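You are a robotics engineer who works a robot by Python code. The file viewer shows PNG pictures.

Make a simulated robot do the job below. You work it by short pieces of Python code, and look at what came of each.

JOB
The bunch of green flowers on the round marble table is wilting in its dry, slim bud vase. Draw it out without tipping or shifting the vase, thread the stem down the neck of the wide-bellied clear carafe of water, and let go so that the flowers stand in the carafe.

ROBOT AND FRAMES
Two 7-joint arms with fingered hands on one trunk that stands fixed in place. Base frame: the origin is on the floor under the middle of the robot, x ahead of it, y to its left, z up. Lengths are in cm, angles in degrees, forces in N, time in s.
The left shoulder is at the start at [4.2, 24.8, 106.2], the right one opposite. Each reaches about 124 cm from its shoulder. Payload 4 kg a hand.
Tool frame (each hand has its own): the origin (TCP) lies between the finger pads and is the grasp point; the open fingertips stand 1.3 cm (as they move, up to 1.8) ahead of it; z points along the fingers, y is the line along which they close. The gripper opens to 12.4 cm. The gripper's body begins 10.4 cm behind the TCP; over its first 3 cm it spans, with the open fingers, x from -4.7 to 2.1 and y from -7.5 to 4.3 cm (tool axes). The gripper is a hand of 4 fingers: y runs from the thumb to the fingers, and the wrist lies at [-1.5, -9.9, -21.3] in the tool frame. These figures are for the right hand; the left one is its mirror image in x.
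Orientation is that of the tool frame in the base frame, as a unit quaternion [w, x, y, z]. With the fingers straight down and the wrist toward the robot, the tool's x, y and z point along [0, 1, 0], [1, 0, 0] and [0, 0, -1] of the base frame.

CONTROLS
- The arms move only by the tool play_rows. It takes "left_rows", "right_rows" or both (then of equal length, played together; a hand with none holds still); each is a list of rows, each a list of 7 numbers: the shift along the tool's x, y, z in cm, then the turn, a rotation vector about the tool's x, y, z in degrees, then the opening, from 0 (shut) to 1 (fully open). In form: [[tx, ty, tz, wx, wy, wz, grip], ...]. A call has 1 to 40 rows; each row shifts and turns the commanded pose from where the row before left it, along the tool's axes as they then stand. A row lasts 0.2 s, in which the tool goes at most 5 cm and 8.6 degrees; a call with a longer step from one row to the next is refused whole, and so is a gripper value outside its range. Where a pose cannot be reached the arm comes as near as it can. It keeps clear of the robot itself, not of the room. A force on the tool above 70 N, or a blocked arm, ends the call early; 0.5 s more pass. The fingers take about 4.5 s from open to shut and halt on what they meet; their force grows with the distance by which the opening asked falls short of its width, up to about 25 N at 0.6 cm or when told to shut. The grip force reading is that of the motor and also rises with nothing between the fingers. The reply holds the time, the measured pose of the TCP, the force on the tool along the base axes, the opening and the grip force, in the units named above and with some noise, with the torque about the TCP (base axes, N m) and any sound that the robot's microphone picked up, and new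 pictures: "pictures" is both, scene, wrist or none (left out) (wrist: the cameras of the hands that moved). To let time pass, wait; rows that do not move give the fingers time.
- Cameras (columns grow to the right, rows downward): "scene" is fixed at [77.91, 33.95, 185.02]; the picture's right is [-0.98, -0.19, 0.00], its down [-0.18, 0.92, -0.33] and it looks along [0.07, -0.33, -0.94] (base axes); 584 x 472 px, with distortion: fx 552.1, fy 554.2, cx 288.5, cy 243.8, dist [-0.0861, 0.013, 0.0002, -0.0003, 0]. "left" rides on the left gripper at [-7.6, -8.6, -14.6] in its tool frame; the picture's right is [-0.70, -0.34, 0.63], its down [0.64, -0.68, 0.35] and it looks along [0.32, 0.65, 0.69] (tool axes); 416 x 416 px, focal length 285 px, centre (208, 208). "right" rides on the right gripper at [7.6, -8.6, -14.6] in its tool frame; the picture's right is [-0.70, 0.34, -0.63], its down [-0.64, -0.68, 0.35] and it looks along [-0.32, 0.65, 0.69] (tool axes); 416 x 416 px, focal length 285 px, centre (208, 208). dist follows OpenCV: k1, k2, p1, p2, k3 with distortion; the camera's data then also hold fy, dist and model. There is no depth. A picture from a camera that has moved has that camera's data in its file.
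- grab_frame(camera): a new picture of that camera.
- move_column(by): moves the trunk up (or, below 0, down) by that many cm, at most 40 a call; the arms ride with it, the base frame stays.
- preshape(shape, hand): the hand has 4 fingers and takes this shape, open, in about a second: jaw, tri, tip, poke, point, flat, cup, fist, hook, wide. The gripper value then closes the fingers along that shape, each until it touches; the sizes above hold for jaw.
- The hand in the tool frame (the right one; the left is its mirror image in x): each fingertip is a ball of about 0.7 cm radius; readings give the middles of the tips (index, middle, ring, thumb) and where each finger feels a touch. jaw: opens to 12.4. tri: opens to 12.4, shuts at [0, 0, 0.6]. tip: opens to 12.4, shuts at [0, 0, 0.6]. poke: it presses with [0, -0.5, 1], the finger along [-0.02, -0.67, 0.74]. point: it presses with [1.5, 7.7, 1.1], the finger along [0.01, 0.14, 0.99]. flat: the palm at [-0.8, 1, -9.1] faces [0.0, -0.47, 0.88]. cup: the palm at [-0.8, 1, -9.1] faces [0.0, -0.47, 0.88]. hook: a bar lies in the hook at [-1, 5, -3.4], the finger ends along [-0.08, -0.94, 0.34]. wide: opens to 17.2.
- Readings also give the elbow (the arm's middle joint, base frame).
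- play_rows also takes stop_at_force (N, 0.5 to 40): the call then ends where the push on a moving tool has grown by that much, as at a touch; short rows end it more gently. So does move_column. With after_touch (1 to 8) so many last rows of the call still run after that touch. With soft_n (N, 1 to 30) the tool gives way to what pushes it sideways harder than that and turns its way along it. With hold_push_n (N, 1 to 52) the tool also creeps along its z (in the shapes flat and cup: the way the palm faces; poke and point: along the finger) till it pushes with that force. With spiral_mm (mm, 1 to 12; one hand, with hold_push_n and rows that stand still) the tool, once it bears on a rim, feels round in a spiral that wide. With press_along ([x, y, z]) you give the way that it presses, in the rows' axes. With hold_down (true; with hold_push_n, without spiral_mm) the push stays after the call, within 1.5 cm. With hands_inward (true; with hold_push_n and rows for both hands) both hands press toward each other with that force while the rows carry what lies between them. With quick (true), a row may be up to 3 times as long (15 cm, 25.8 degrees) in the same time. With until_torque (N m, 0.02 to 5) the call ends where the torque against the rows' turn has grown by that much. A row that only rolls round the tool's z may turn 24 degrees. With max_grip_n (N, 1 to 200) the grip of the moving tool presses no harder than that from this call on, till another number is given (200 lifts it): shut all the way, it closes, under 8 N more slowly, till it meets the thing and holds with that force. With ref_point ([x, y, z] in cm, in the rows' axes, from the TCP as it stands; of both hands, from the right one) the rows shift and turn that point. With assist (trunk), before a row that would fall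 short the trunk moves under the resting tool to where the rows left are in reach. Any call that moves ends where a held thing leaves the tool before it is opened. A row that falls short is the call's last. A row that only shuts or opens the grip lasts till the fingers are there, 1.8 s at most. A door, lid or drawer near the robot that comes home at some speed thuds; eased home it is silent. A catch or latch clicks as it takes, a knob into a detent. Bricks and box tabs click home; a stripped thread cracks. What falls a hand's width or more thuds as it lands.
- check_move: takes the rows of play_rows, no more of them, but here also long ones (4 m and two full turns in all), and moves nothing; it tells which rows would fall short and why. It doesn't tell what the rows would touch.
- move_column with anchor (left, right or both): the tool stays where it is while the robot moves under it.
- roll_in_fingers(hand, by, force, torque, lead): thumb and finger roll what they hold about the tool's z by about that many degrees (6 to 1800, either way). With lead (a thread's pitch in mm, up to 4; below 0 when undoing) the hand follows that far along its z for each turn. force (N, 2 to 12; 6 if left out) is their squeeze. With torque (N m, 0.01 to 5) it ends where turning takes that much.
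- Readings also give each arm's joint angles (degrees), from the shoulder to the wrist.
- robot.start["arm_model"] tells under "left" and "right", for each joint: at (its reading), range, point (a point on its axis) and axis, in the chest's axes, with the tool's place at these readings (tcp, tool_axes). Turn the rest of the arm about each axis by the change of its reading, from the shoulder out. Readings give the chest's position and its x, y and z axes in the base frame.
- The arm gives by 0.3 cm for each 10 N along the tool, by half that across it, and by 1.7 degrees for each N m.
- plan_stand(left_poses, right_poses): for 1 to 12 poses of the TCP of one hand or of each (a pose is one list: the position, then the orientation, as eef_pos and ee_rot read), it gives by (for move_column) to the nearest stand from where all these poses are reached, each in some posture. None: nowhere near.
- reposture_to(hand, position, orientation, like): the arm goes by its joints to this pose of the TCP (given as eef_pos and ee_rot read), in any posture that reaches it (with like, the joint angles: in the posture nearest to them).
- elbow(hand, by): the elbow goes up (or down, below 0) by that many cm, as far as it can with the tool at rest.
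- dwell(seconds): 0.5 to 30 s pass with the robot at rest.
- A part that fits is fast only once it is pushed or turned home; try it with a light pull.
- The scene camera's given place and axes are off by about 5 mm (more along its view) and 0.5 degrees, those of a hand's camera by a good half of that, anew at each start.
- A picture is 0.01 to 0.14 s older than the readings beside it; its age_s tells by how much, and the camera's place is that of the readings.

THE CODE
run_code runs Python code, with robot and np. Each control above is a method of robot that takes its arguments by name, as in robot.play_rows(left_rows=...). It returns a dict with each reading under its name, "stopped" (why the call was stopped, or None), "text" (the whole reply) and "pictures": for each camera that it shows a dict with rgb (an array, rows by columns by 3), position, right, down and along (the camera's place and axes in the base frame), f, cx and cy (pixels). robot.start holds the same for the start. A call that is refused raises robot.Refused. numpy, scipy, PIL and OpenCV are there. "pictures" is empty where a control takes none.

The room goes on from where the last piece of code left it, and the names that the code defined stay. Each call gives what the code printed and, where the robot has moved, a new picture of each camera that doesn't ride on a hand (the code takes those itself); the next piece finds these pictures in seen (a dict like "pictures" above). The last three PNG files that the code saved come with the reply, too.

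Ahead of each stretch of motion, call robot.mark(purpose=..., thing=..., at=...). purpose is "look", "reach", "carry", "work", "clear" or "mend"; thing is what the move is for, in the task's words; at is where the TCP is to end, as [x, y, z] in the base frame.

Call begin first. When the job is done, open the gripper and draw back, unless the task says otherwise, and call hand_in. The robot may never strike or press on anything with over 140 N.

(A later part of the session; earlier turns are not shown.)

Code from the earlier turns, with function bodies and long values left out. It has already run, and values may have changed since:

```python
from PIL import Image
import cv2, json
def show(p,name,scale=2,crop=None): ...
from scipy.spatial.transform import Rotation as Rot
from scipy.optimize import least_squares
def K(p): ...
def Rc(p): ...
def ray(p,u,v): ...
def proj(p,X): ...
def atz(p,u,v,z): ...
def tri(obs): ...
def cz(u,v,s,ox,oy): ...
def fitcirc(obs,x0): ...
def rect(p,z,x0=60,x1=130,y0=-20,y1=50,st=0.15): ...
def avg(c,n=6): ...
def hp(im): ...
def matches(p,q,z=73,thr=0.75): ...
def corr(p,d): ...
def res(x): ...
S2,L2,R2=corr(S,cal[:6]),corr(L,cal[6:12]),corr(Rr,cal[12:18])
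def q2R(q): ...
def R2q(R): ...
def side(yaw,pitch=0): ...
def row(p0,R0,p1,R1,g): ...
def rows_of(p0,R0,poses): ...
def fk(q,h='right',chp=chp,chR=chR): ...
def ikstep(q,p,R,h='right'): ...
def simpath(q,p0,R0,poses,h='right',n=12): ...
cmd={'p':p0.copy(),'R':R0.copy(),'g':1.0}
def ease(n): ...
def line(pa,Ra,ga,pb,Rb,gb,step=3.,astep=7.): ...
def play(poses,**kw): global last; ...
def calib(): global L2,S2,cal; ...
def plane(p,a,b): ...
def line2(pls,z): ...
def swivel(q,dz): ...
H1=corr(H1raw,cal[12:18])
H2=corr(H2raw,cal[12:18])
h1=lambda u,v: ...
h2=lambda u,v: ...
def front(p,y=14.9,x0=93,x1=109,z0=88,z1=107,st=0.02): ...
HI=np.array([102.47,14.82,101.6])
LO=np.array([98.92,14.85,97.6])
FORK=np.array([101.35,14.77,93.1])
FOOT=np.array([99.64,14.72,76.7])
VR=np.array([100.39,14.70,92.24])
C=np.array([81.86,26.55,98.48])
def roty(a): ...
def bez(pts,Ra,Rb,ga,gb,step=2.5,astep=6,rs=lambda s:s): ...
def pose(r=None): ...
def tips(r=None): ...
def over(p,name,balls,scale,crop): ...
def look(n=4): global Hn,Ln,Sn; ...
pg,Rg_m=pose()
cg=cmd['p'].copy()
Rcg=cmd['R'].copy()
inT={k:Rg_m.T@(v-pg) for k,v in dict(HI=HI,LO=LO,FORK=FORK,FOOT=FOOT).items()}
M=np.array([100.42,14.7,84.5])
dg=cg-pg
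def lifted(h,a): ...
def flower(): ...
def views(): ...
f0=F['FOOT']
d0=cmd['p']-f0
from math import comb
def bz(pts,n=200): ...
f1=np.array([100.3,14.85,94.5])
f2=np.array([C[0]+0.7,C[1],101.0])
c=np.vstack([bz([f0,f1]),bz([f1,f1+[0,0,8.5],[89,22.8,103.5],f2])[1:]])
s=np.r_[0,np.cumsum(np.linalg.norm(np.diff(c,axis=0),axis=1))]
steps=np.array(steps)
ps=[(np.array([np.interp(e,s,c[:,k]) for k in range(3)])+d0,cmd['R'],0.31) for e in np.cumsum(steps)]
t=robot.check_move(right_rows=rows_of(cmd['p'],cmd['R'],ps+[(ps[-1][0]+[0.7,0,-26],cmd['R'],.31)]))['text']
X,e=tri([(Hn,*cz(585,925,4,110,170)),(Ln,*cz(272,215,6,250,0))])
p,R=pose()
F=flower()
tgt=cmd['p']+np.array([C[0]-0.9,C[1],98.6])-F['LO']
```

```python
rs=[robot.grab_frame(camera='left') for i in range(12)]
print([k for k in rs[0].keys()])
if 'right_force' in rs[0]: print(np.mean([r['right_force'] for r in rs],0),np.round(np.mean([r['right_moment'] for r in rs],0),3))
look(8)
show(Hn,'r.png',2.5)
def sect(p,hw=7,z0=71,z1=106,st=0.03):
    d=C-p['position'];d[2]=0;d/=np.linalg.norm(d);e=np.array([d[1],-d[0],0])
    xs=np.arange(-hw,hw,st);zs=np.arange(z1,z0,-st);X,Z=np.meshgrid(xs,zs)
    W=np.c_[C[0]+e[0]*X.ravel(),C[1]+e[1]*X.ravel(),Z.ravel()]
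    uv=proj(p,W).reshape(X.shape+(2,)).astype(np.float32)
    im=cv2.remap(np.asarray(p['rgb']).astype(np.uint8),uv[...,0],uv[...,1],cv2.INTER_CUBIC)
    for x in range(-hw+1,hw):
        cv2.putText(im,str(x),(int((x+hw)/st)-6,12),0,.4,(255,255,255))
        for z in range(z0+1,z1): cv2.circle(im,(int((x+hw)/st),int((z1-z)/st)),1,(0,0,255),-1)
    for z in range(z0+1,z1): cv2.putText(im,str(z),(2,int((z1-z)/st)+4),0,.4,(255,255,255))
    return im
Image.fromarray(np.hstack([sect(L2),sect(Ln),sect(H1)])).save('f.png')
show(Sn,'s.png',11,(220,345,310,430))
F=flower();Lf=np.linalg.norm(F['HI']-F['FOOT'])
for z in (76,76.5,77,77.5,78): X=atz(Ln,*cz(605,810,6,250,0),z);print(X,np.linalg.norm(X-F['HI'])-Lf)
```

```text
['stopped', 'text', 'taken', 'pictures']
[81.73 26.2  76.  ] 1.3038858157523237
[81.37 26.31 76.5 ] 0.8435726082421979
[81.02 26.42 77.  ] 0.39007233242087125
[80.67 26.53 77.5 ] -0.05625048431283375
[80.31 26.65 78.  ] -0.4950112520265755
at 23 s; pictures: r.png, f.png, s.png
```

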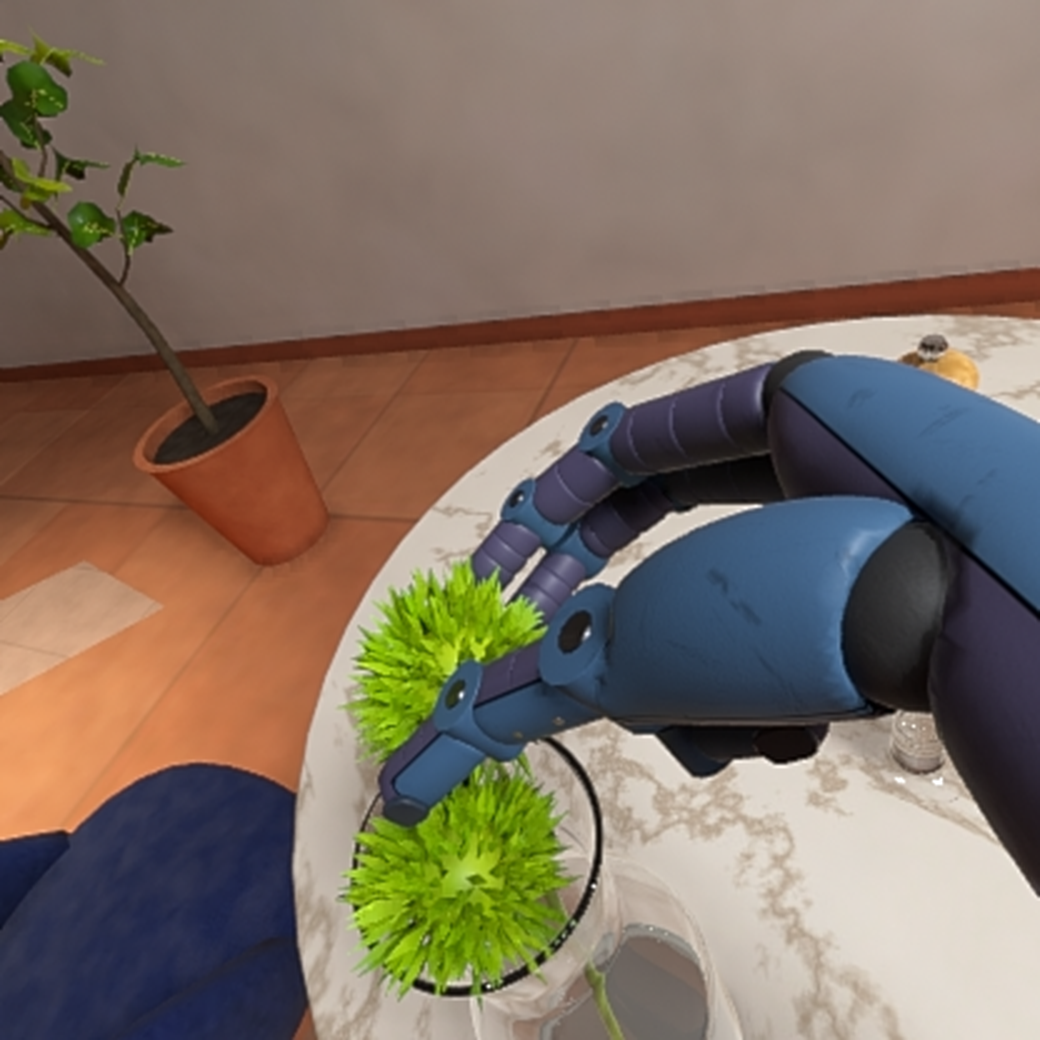

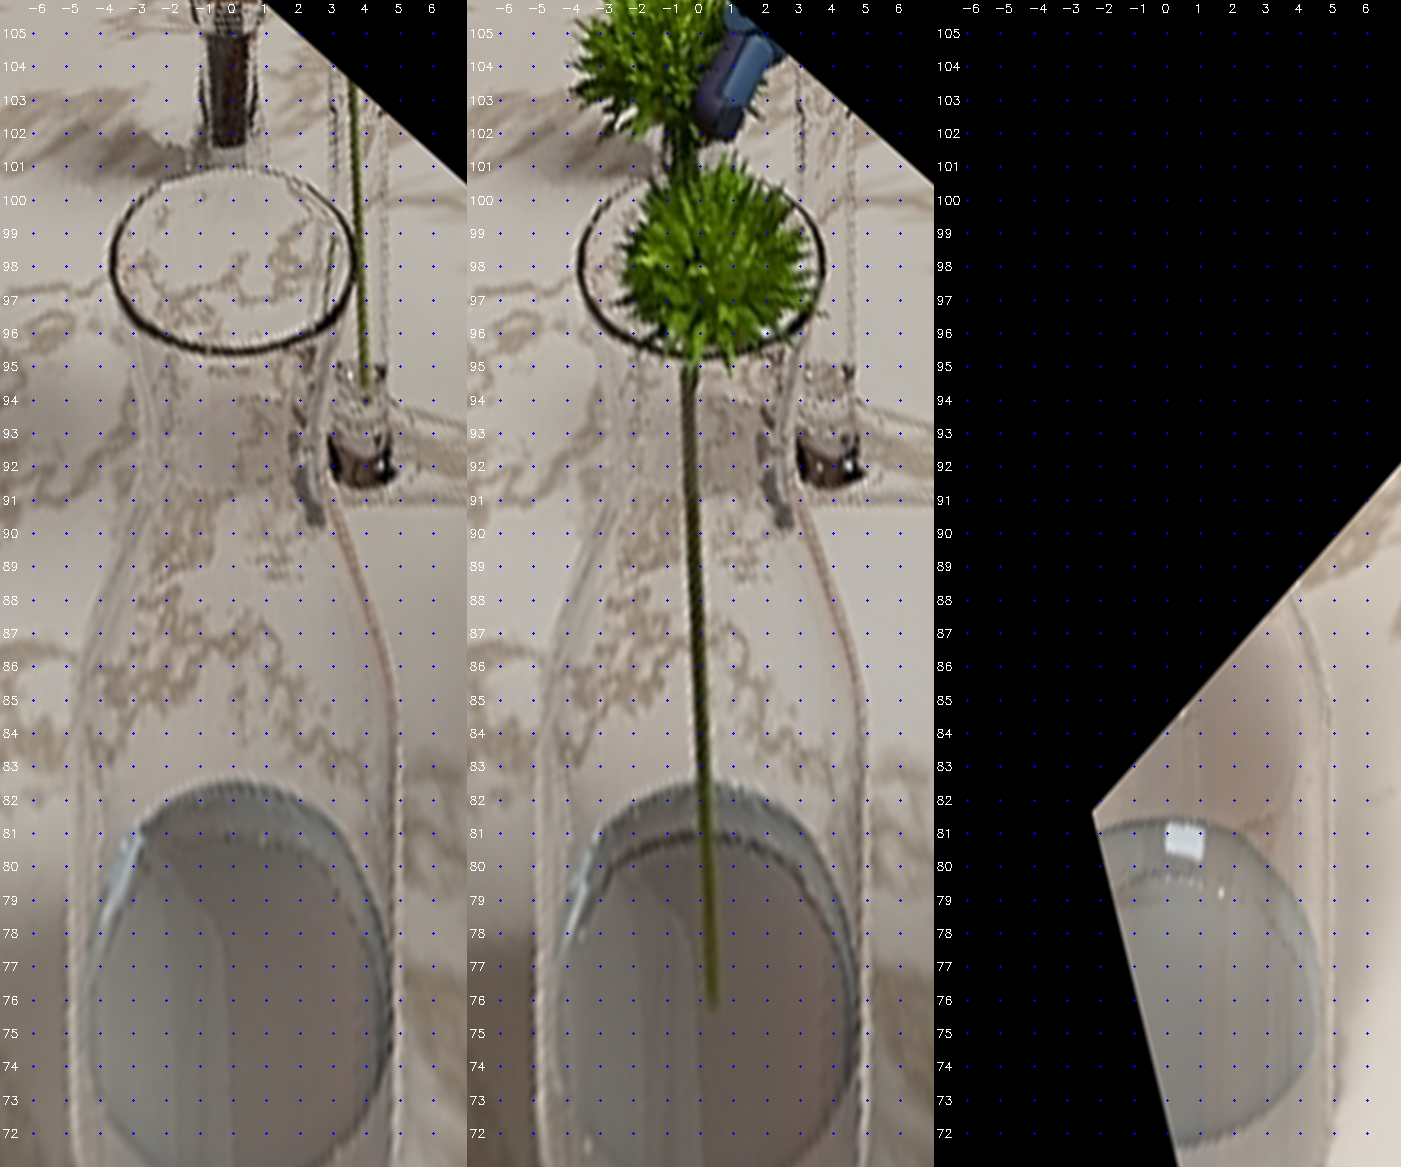

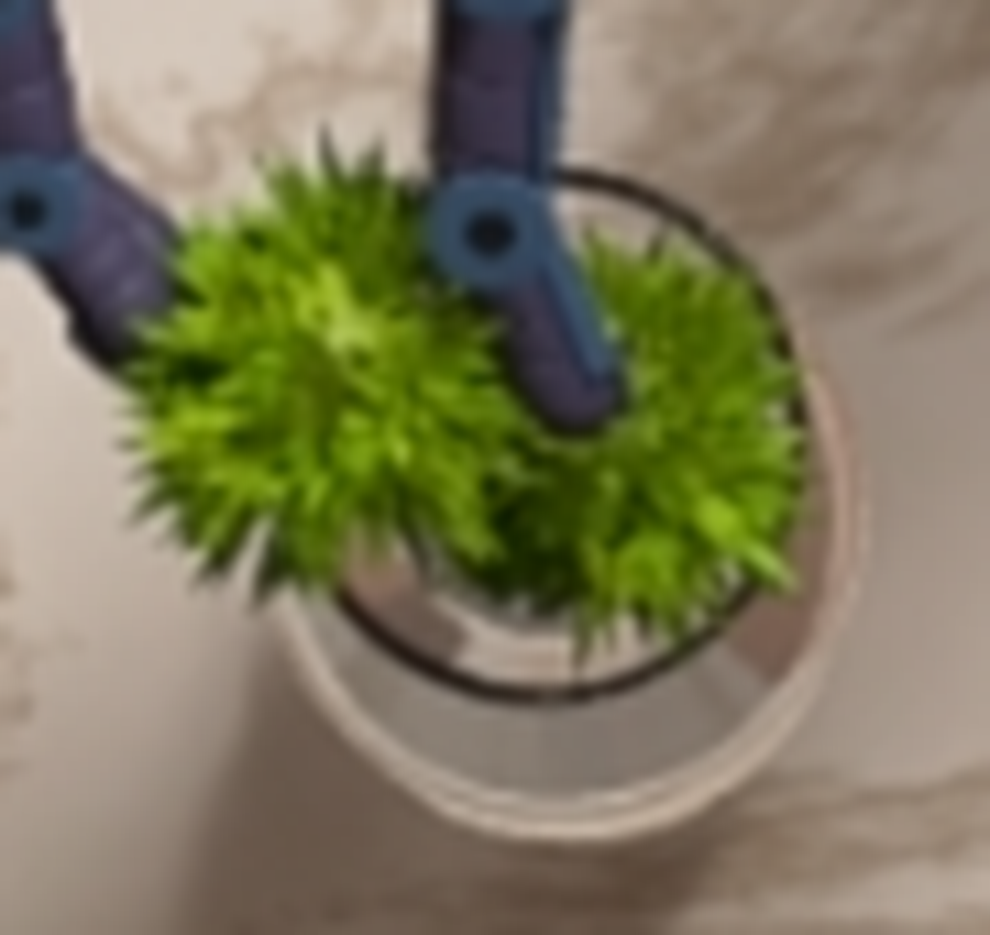

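```python
a=cmd['p'].copy();tgt=a+[0.25,0.1,-2.2]
robot.mark(purpose='carry',thing='the green flowers, eased down into the water',at=tgt.tolist())
ps=[(a+(tgt-a)*s,cmd['R'],.31) for s in np.linspace(0,1,11)[1:]]+[(tgt,cmd['R'],.31)]*2
r=play(ps,max_grip_n=3,stop_at_force=3);views()
```

```text
clock: 24.1
right_eef_pos: [83.96, 25.93, 102.86]
right_ee_rot: [-0.372, 0.607, 0.617, 0.336]
right_force: [1.4, 1.0, -0.3]
right_moment: [0.02, 0.0, 0.02]
right_grip_width: 4.35
right_grip_force: 3.3
right_shape: tri
right_fingertips: [[0.94, 3.15, 0.52], [-0.91, 3.08, 0.49], [-2.46, -0.86, -7.24], [0.02, -2.76, 0.66]]
right_touch: [[0.72, 2.63, 0.64], [-0.63, 2.63, 0.61], -, [0.19, -1.76, 0.12]]
right_joint angles: [82.6, 12.6, -59.3, 87.9, -125.9, 51.9, -90.2]
right_elbow: [54.06, -33.1, 93.52]
right joints allow a turn about the tool's z of: [300.0, -40.0]
trunk travel left (down, up): [-22.6, 25.2]
chest position: [0.72, 0.38, 106.66]
chest axes: [[0.9875, -0.0005, -0.1577], [0.0, 1.0, -0.0036], [0.1577, 0.0036, 0.9875]]
stopped in row 3 (right hand): the force on the tool changed by as much as was asked; the commanded pose now lies on the row's line, as far along as the tool got
cmd [ 83.96  25.93 102.86] rot err [0. 0. 0.]
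{'HI': array([ 84.24,  26.52, 102.51]), 'LO': array([80.97, 26.57, 98.27]), 'FORK': array([83.7 , 26.49, 93.95]), 'FOOT': array([82.93, 26.31, 77.06])}
at 24 s; pictures: scene, r.png, s.png, l.png
```

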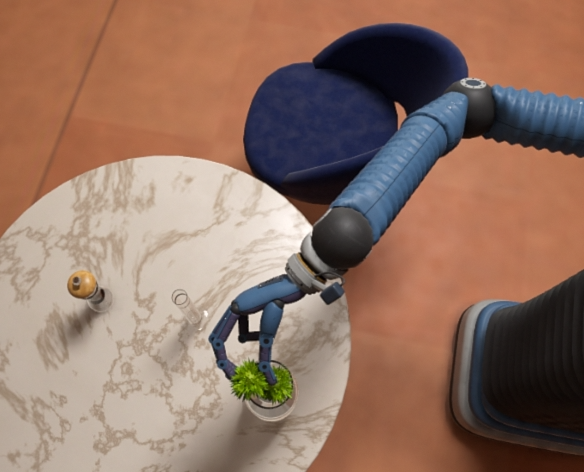

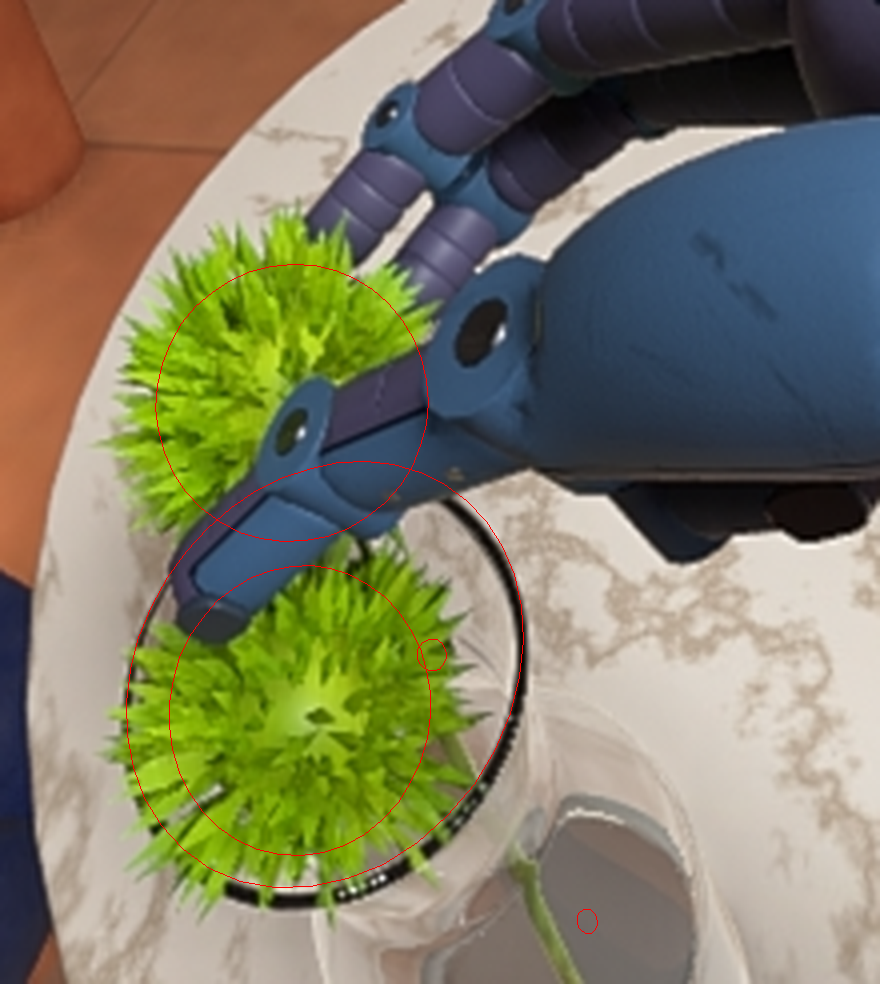

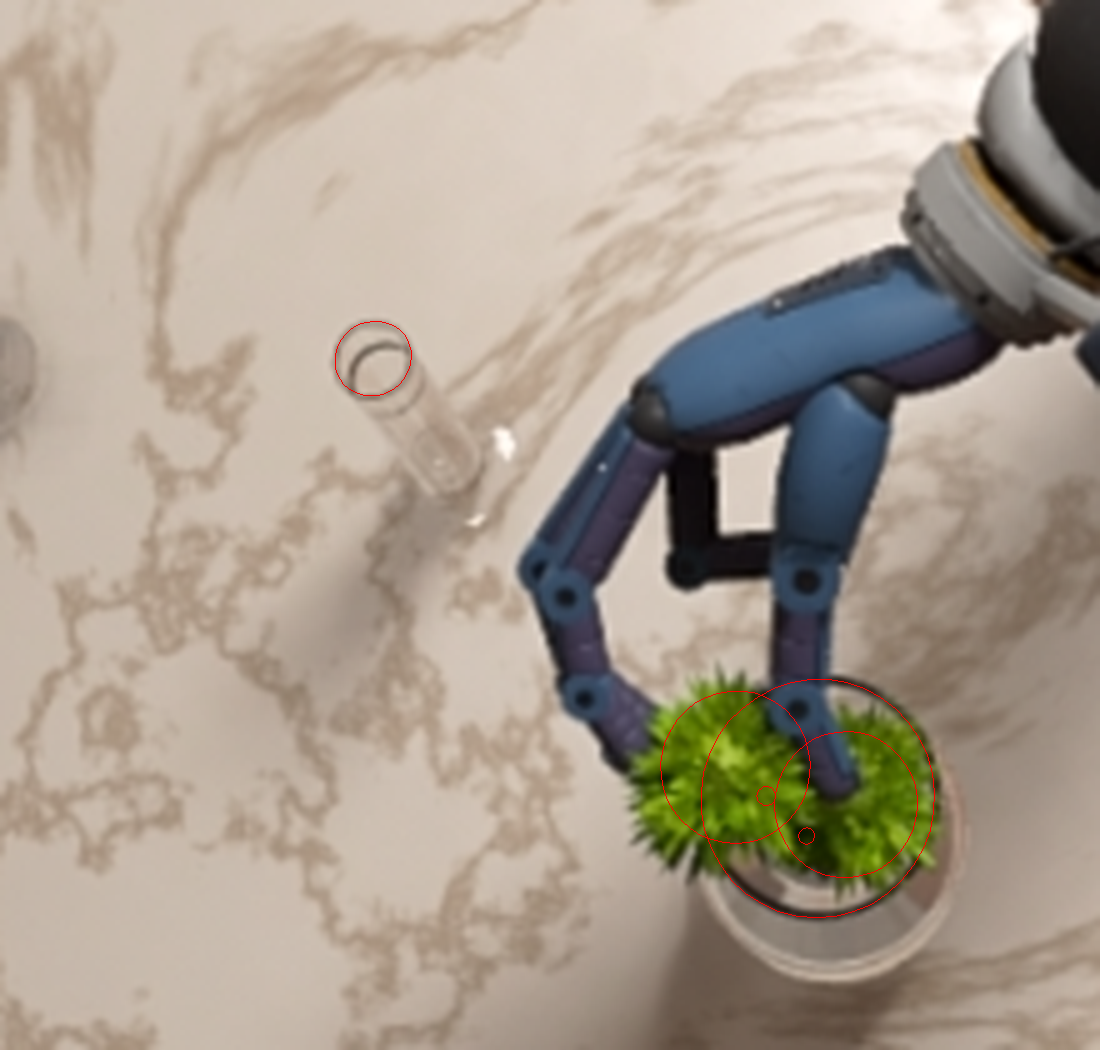

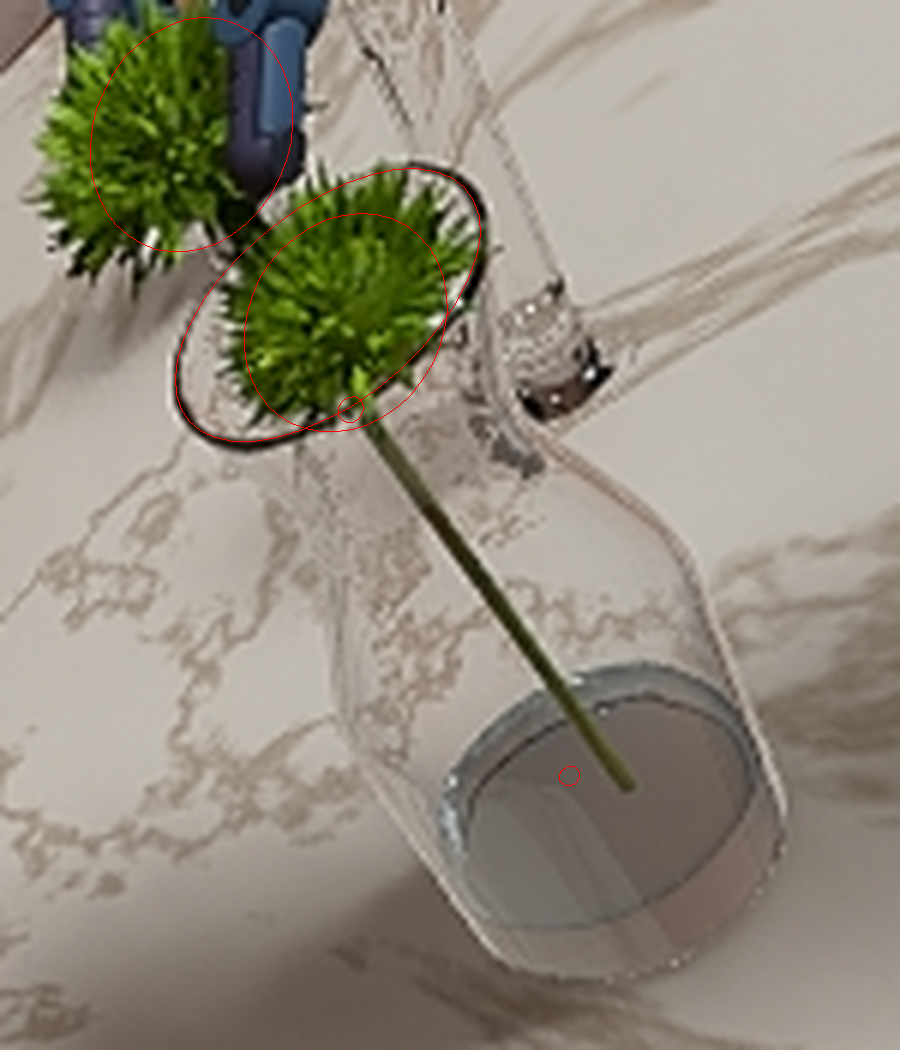

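```python
show(H2,'a.png',14,(72,195,142,290));show(H1,'b.png',18,(80,190,135,264))
a=Image.open('a.png');b=Image.open('b.png');im=Image.new('RGB',(a.width+b.width,max(a.height,b.height)));im.paste(a,(0,0));im.paste(b,(a.width,0));im.save('ab.png')
look(8)
FP=dict(HI=HI,LO=LO,FORK=FORK,FOOT=np.array([99.6,14.72,76.3]),L1t=np.array([103.96,13.66,96.55]),L1b=np.array([102.13,14.6,98.39]),L2t=np.array([102.25,14.53,93.18]))
hi_now=np.array([84.36,26.48,102.6]);ft=min((atz(Ln,*cz(628,790,6,250,0),z) for z in np.arange(75,80,.02)),key=lambda X:abs(np.linalg.norm(X-hi_now)-Lf));print('foot',ft)
u=(FP['FOOT']-HI)/np.linalg.norm(FP['FOOT']-HI);v=(ft-hi_now)/Lf;Rf=Rot.from_rotvec(np.cross(u,v)).as_matrix()
now={k:hi_now+Rf@(x-HI) for k,x in FP.items()}
for k,x in now.items():print(k,x-[C[0],C[1],0],round(np.hypot(*(x-C)[:2]),2))
B=[(x,2.25 if k in('HI','LO') else .15) for k,x in now.items()]
over(Hn,'r.png',B,8,(130,260,280,416))
over(Ln,'l.png',B,12,(255,0,345,90))
wl=[cz(u,v,6,250,0) for u,v in[(620,668),(520,710),(455,790),(460,880),(540,929),(660,898),(745,815),(758,770),(720,700)]]
def wres(x): return [np.hypot(*(atz(L2,u,v,x[0])-C)[:2])-x[1] for u,v in wl]
print('water z,r',least_squares(wres,[76,4.4]).x)
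```

```text
foot [80.77 25.68 77.38]
HI [  2.5   -0.07 102.6 ] 2.5
LO [-1.16 -0.16 98.7 ] 1.17
FORK [ 1.14 -0.35 94.14] 1.19
FOOT [-1.09 -0.87 77.4 ] 1.39
L1t [ 3.85 -1.36 97.54] 4.08
L1b [ 2.07 -0.38 99.41] 2.1
L2t [ 2.04 -0.59 94.2 ] 2.13
water z,r [76.97  4.64]
at 24 s; pictures: ab.png, r.png, l.png
```

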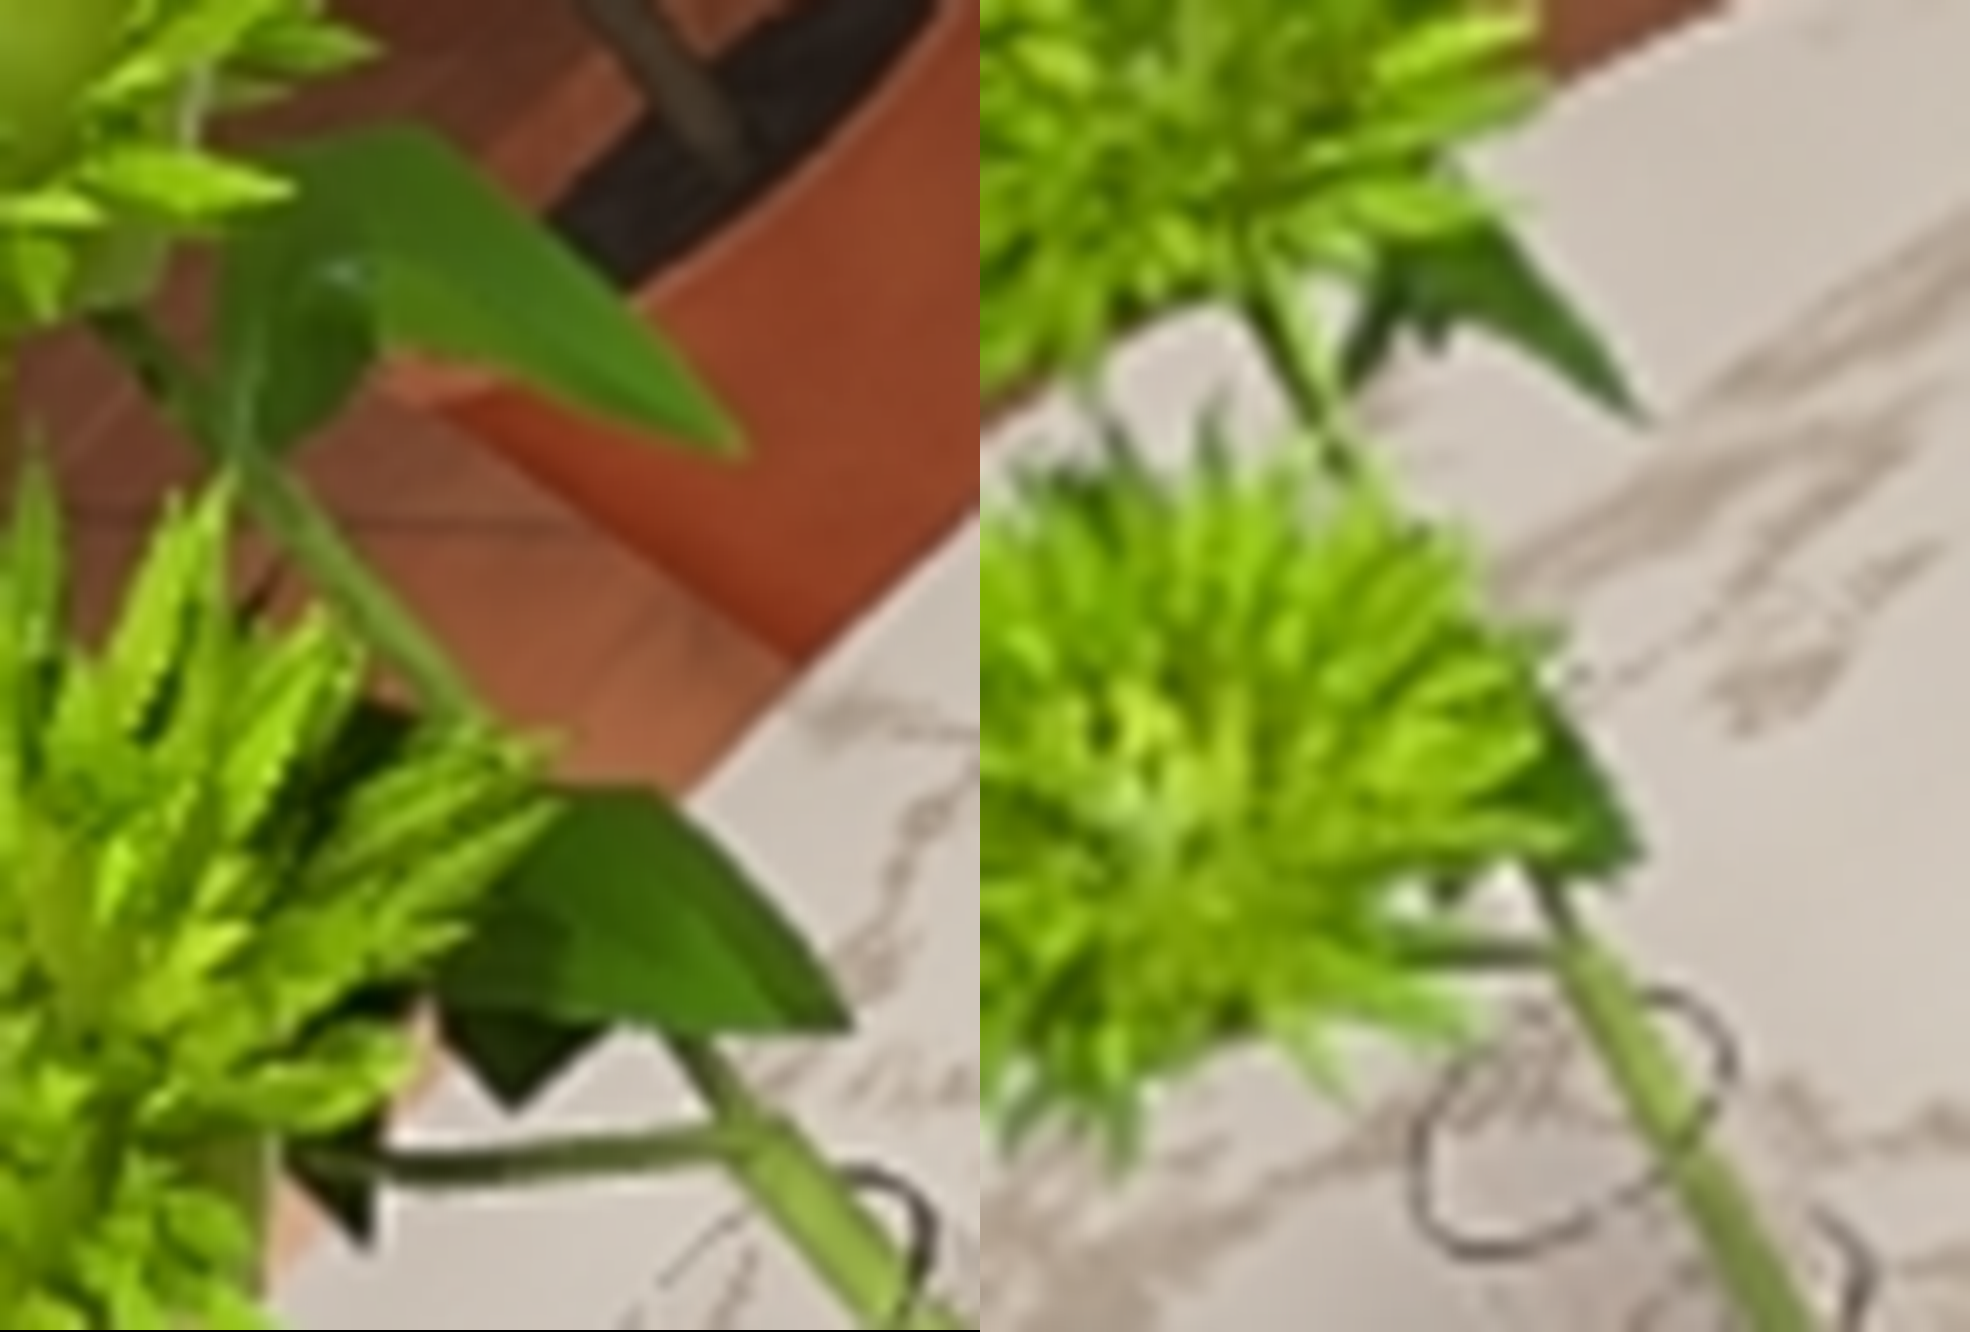

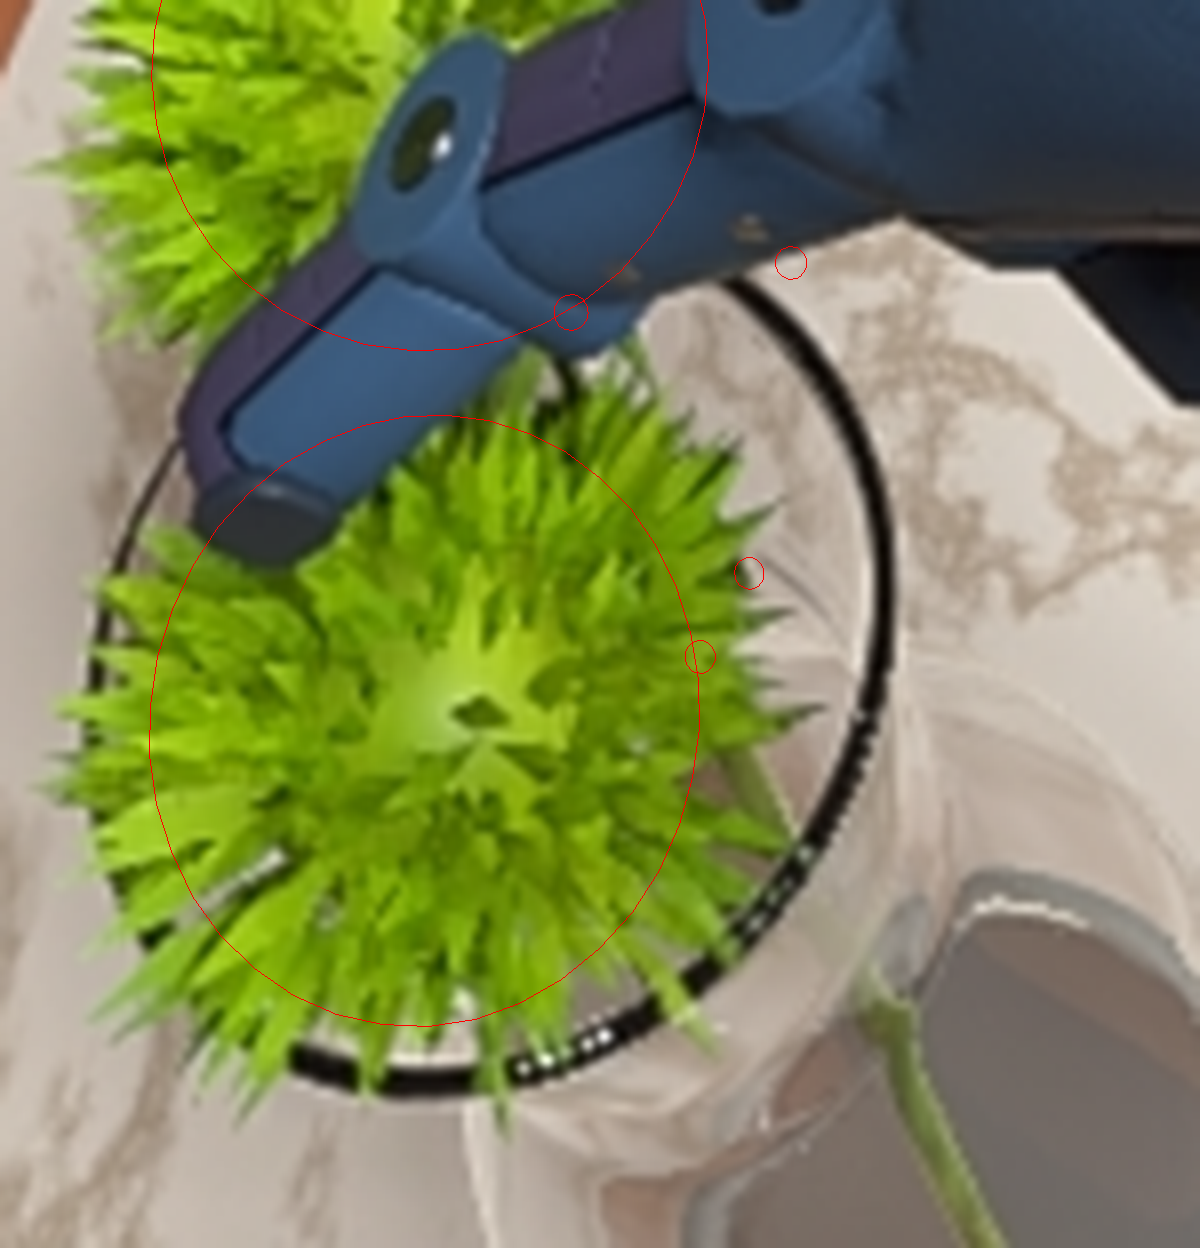

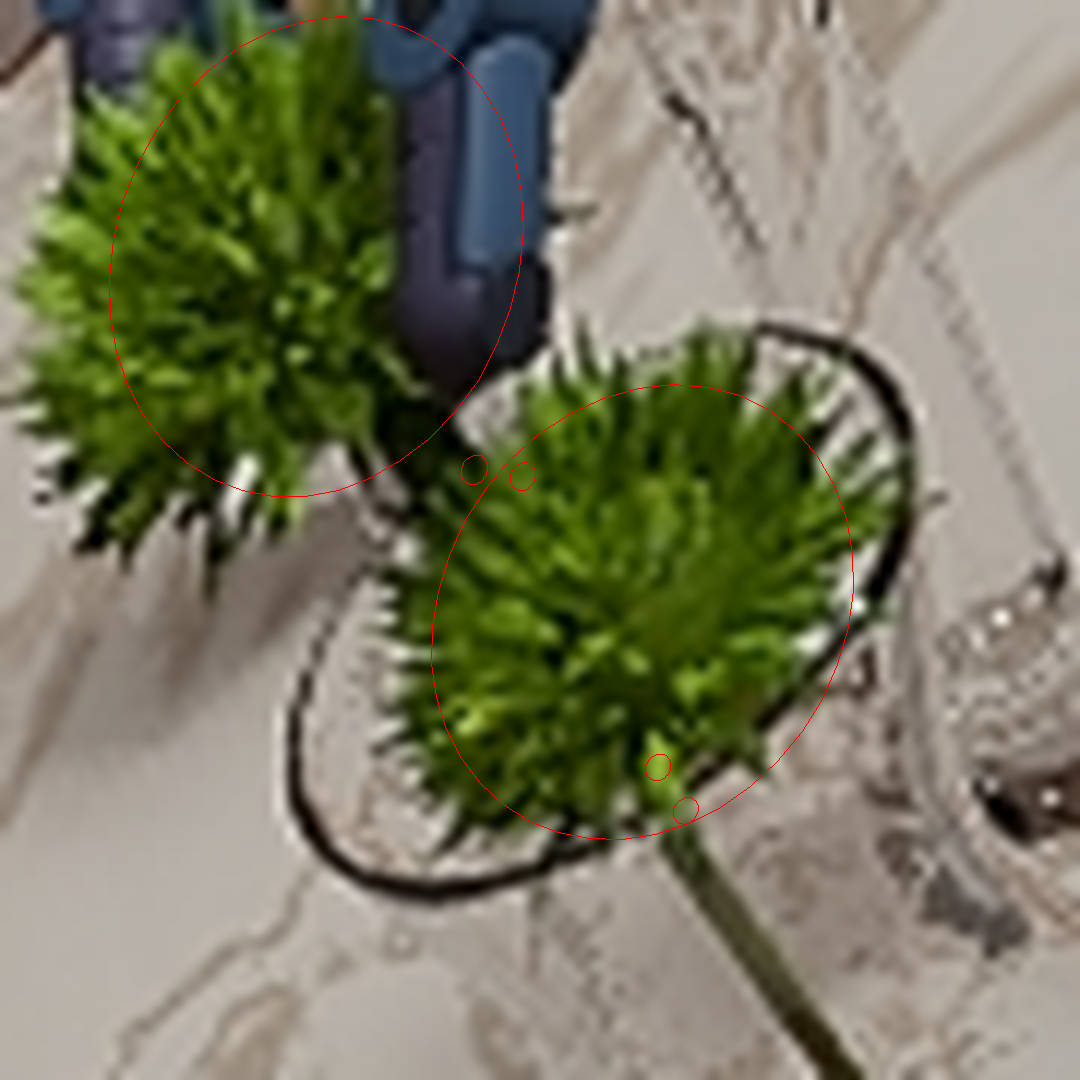

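```python
a=cmd['p'].copy();Ra=cmd['R'].copy()
seq=[(.2,0,1.5),(.42,-.05,3.2),(.6,-.2,4.6),(.68,-.45,5.4),(.72,-.75,5.8),(.74,-1.05,6),(.76,-1.35,6),(.78,-1.6,6),(.78,-1.8,6),(.78,-1.8,6),(.78,-1.8,6)]
ps=[(a+[dx,0,dz],roty(t)@Ra,.31) for dx,dz,t in seq]
robot.mark(purpose='carry',thing='the green flowers, eased down into the water',at=ps[-1][0].tolist())
r=play(ps,max_grip_n=3,stop_at_force=3);views()
```

```text
clock: 25.7
right_eef_pos: [84.67, 25.95, 102.8]
right_ee_rot: [-0.4, 0.621, 0.6, 0.307]
right_force: [-0.1, -0.2, -0.1]
right_moment: [0.03, -0.02, 0.01]
right_grip_width: 4.33
right_grip_force: 2.7
right_shape: tri
right_fingertips: [[0.94, 3.15, 0.52], [-0.91, 2.99, 0.55], [-2.46, -0.86, -7.24], [0.02, -2.76, 0.66]]
right_touch: [[0.83, 2.64, 0.6], [-0.68, 2.47, 0.61], -, [0.19, -1.81, 0.12]]
right_joint angles: [83.4, 11.8, -58.9, 85.1, -121.1, 54.1, -90.7]
right_elbow: [54.14, -32.23, 94.58]
right joints allow a turn about the tool's z of: [300.0, -50.0]
trunk travel left (down, up): [-22.6, 25.2]
chest position: [0.71, 0.38, 106.66]
chest axes: [[0.9875, -0.0006, -0.1576], [0.0, 1.0, -0.0036], [0.1576, 0.0036, 0.9875]]
stopped in row 6 (right hand): the force on the tool changed by as much as was asked; the commanded pose now lies on the row's line, as far along as the tool got
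cmd [ 84.67  25.95 102.8 ] rot err [0. 0. 0.]
{'HI': array([ 84.91,  26.54, 102.42]), 'LO': array([81.27, 26.57, 98.51]), 'FORK': array([83.6 , 26.5 , 93.95]), 'FOOT': array([81.27, 26.3 , 77.2 ])}
at 26 s; pictures: scene, r.png, s.png, l.png
```

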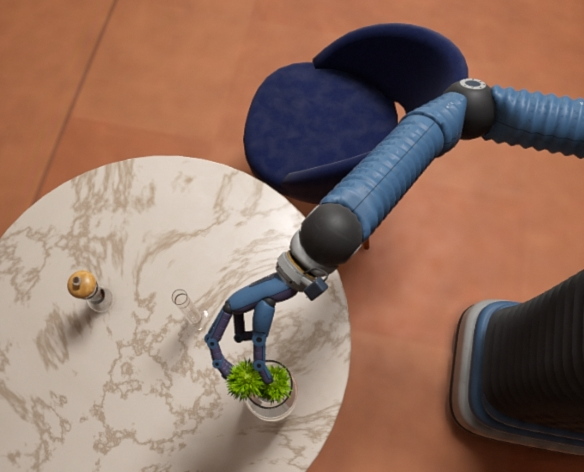

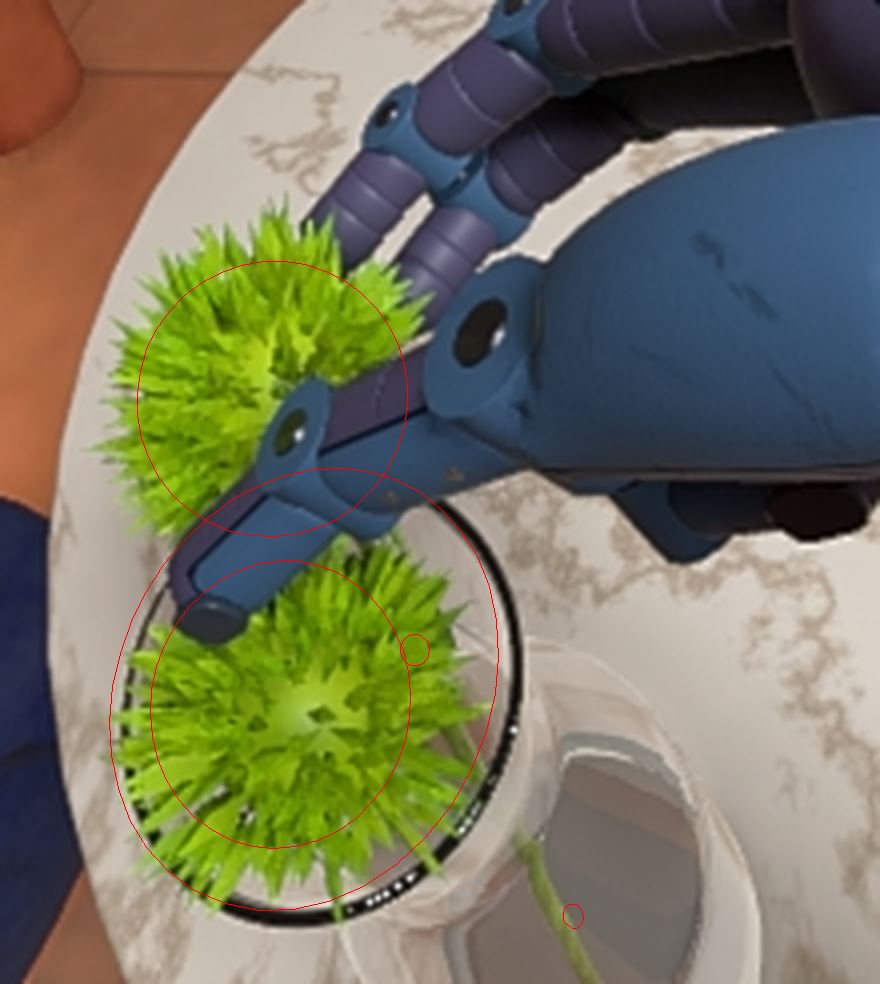

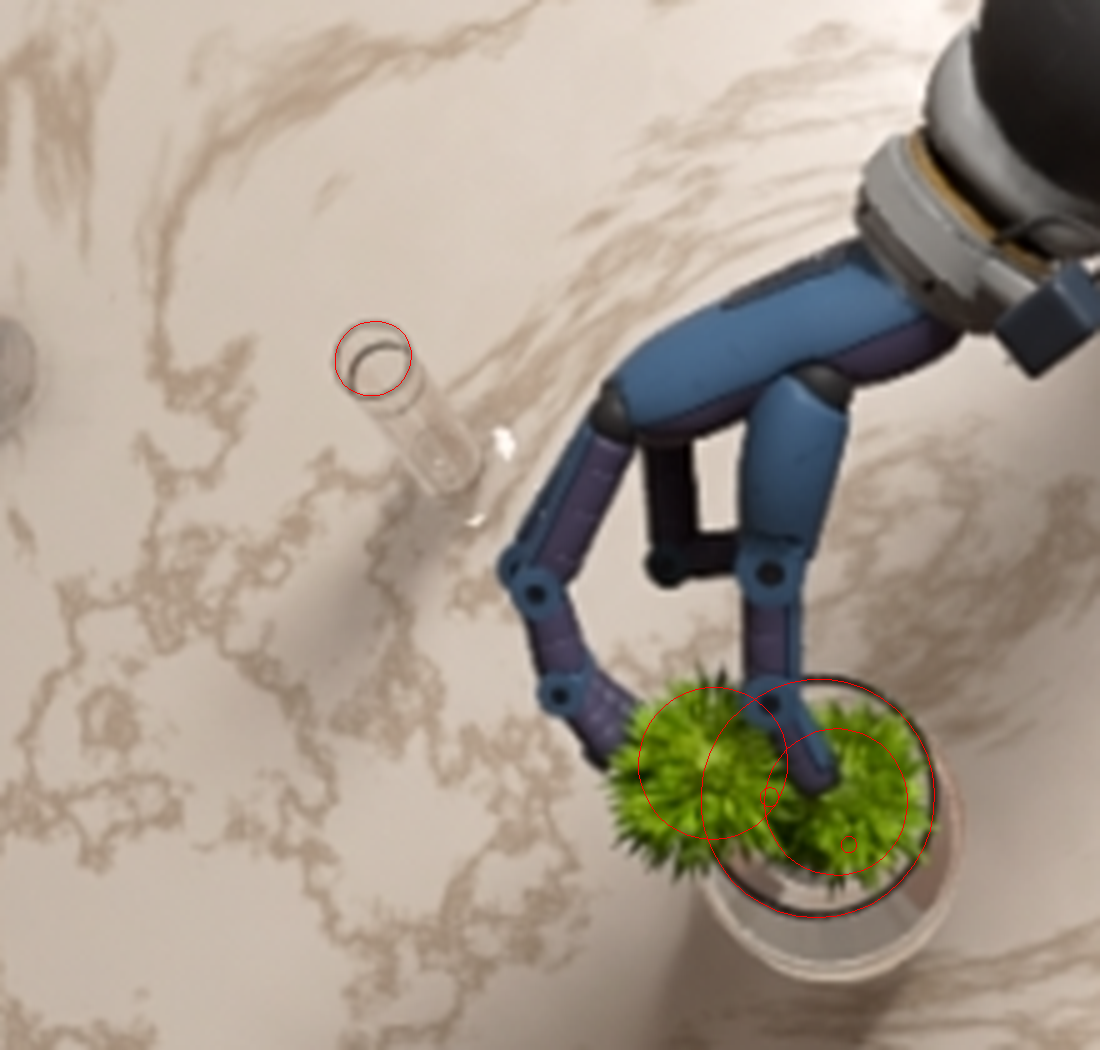

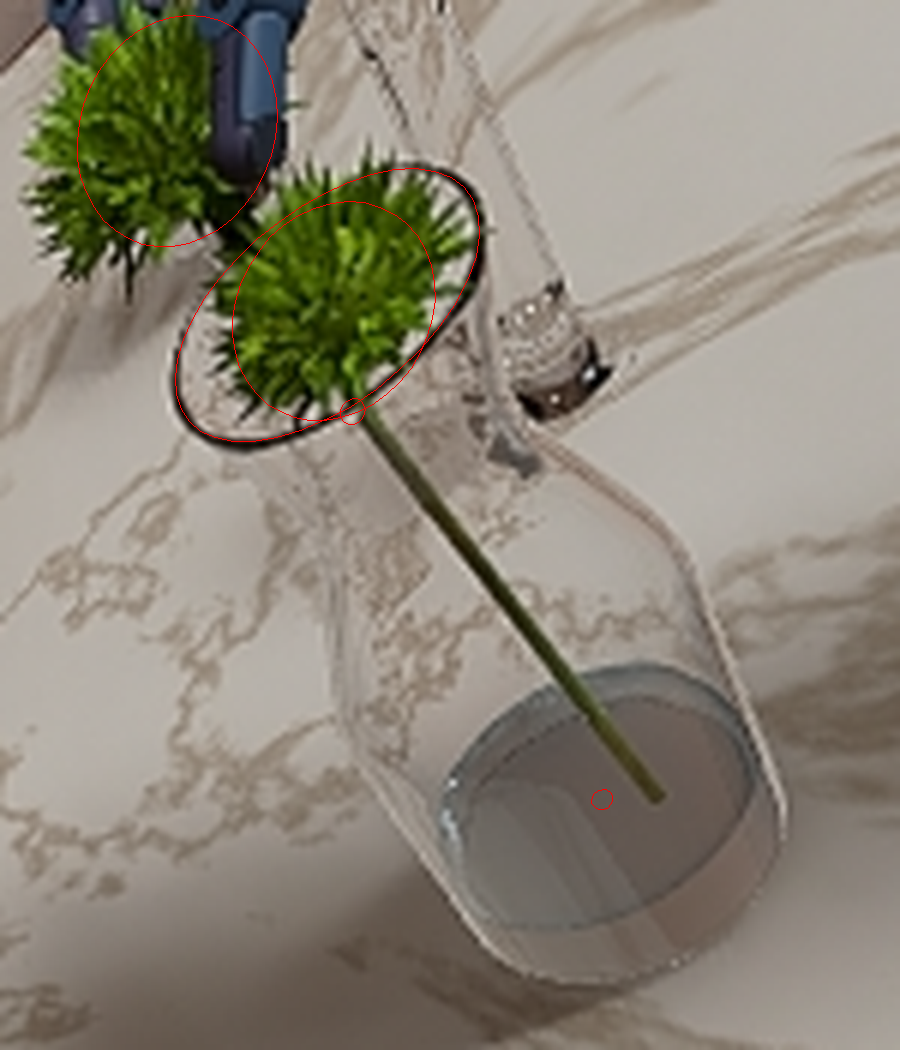

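```python
a=cmd['p'].copy();Ra=cmd['R'].copy()
back=a+np.array([0.3,-14,9.])
robot.mark(purpose='clear',thing='the green flowers in the carafe',at=back.tolist())
r=play([(a,Ra,g) for g in (.37,.41,.45,.495,.54,.585,.62)]);look(6)
show(Hn,'r.png',4,(110,170,330,416));show(Ln,'l.png',6,(250,0,400,175))
```

```text
clock: 28.7
right_eef_pos: [84.69, 25.93, 102.79]
right_ee_rot: [-0.402, 0.623, 0.598, 0.304]
right_force: [0.1, -1.0, 0.9]
right_mean force: [0.0, 0.03, 0.11]
right_moment: [0.03, 0.02, -0.01]
right_grip_width: 7.57
right_grip_force: 0.0
right_shape: tri
right_fingertips: [[0.92, 4.45, 0.44], [-0.94, 4.5, 0.49], [-2.36, -1.1, -6.67], [0.01, -4.61, 0.47]]
right_joint angles: [83.5, 11.7, -58.9, 84.9, -120.6, 54.4, -90.8]
right_elbow: [54.61, -32.42, 94.42]
right joints allow a turn about the tool's z of: [300.0, -50.0]
trunk travel left (down, up): [-22.6, 25.2]
chest position: [0.72, 0.37, 106.67]
chest axes: [[0.9875, -0.0006, -0.1576], [0.0, 1.0, -0.0036], [0.1576, 0.0035, 0.9875]]
cmd [ 84.67  25.95 102.8 ] rot err [ 0.19 -0.05  0.49]
at 29 s; pictures: scene, r.png, l.png
```

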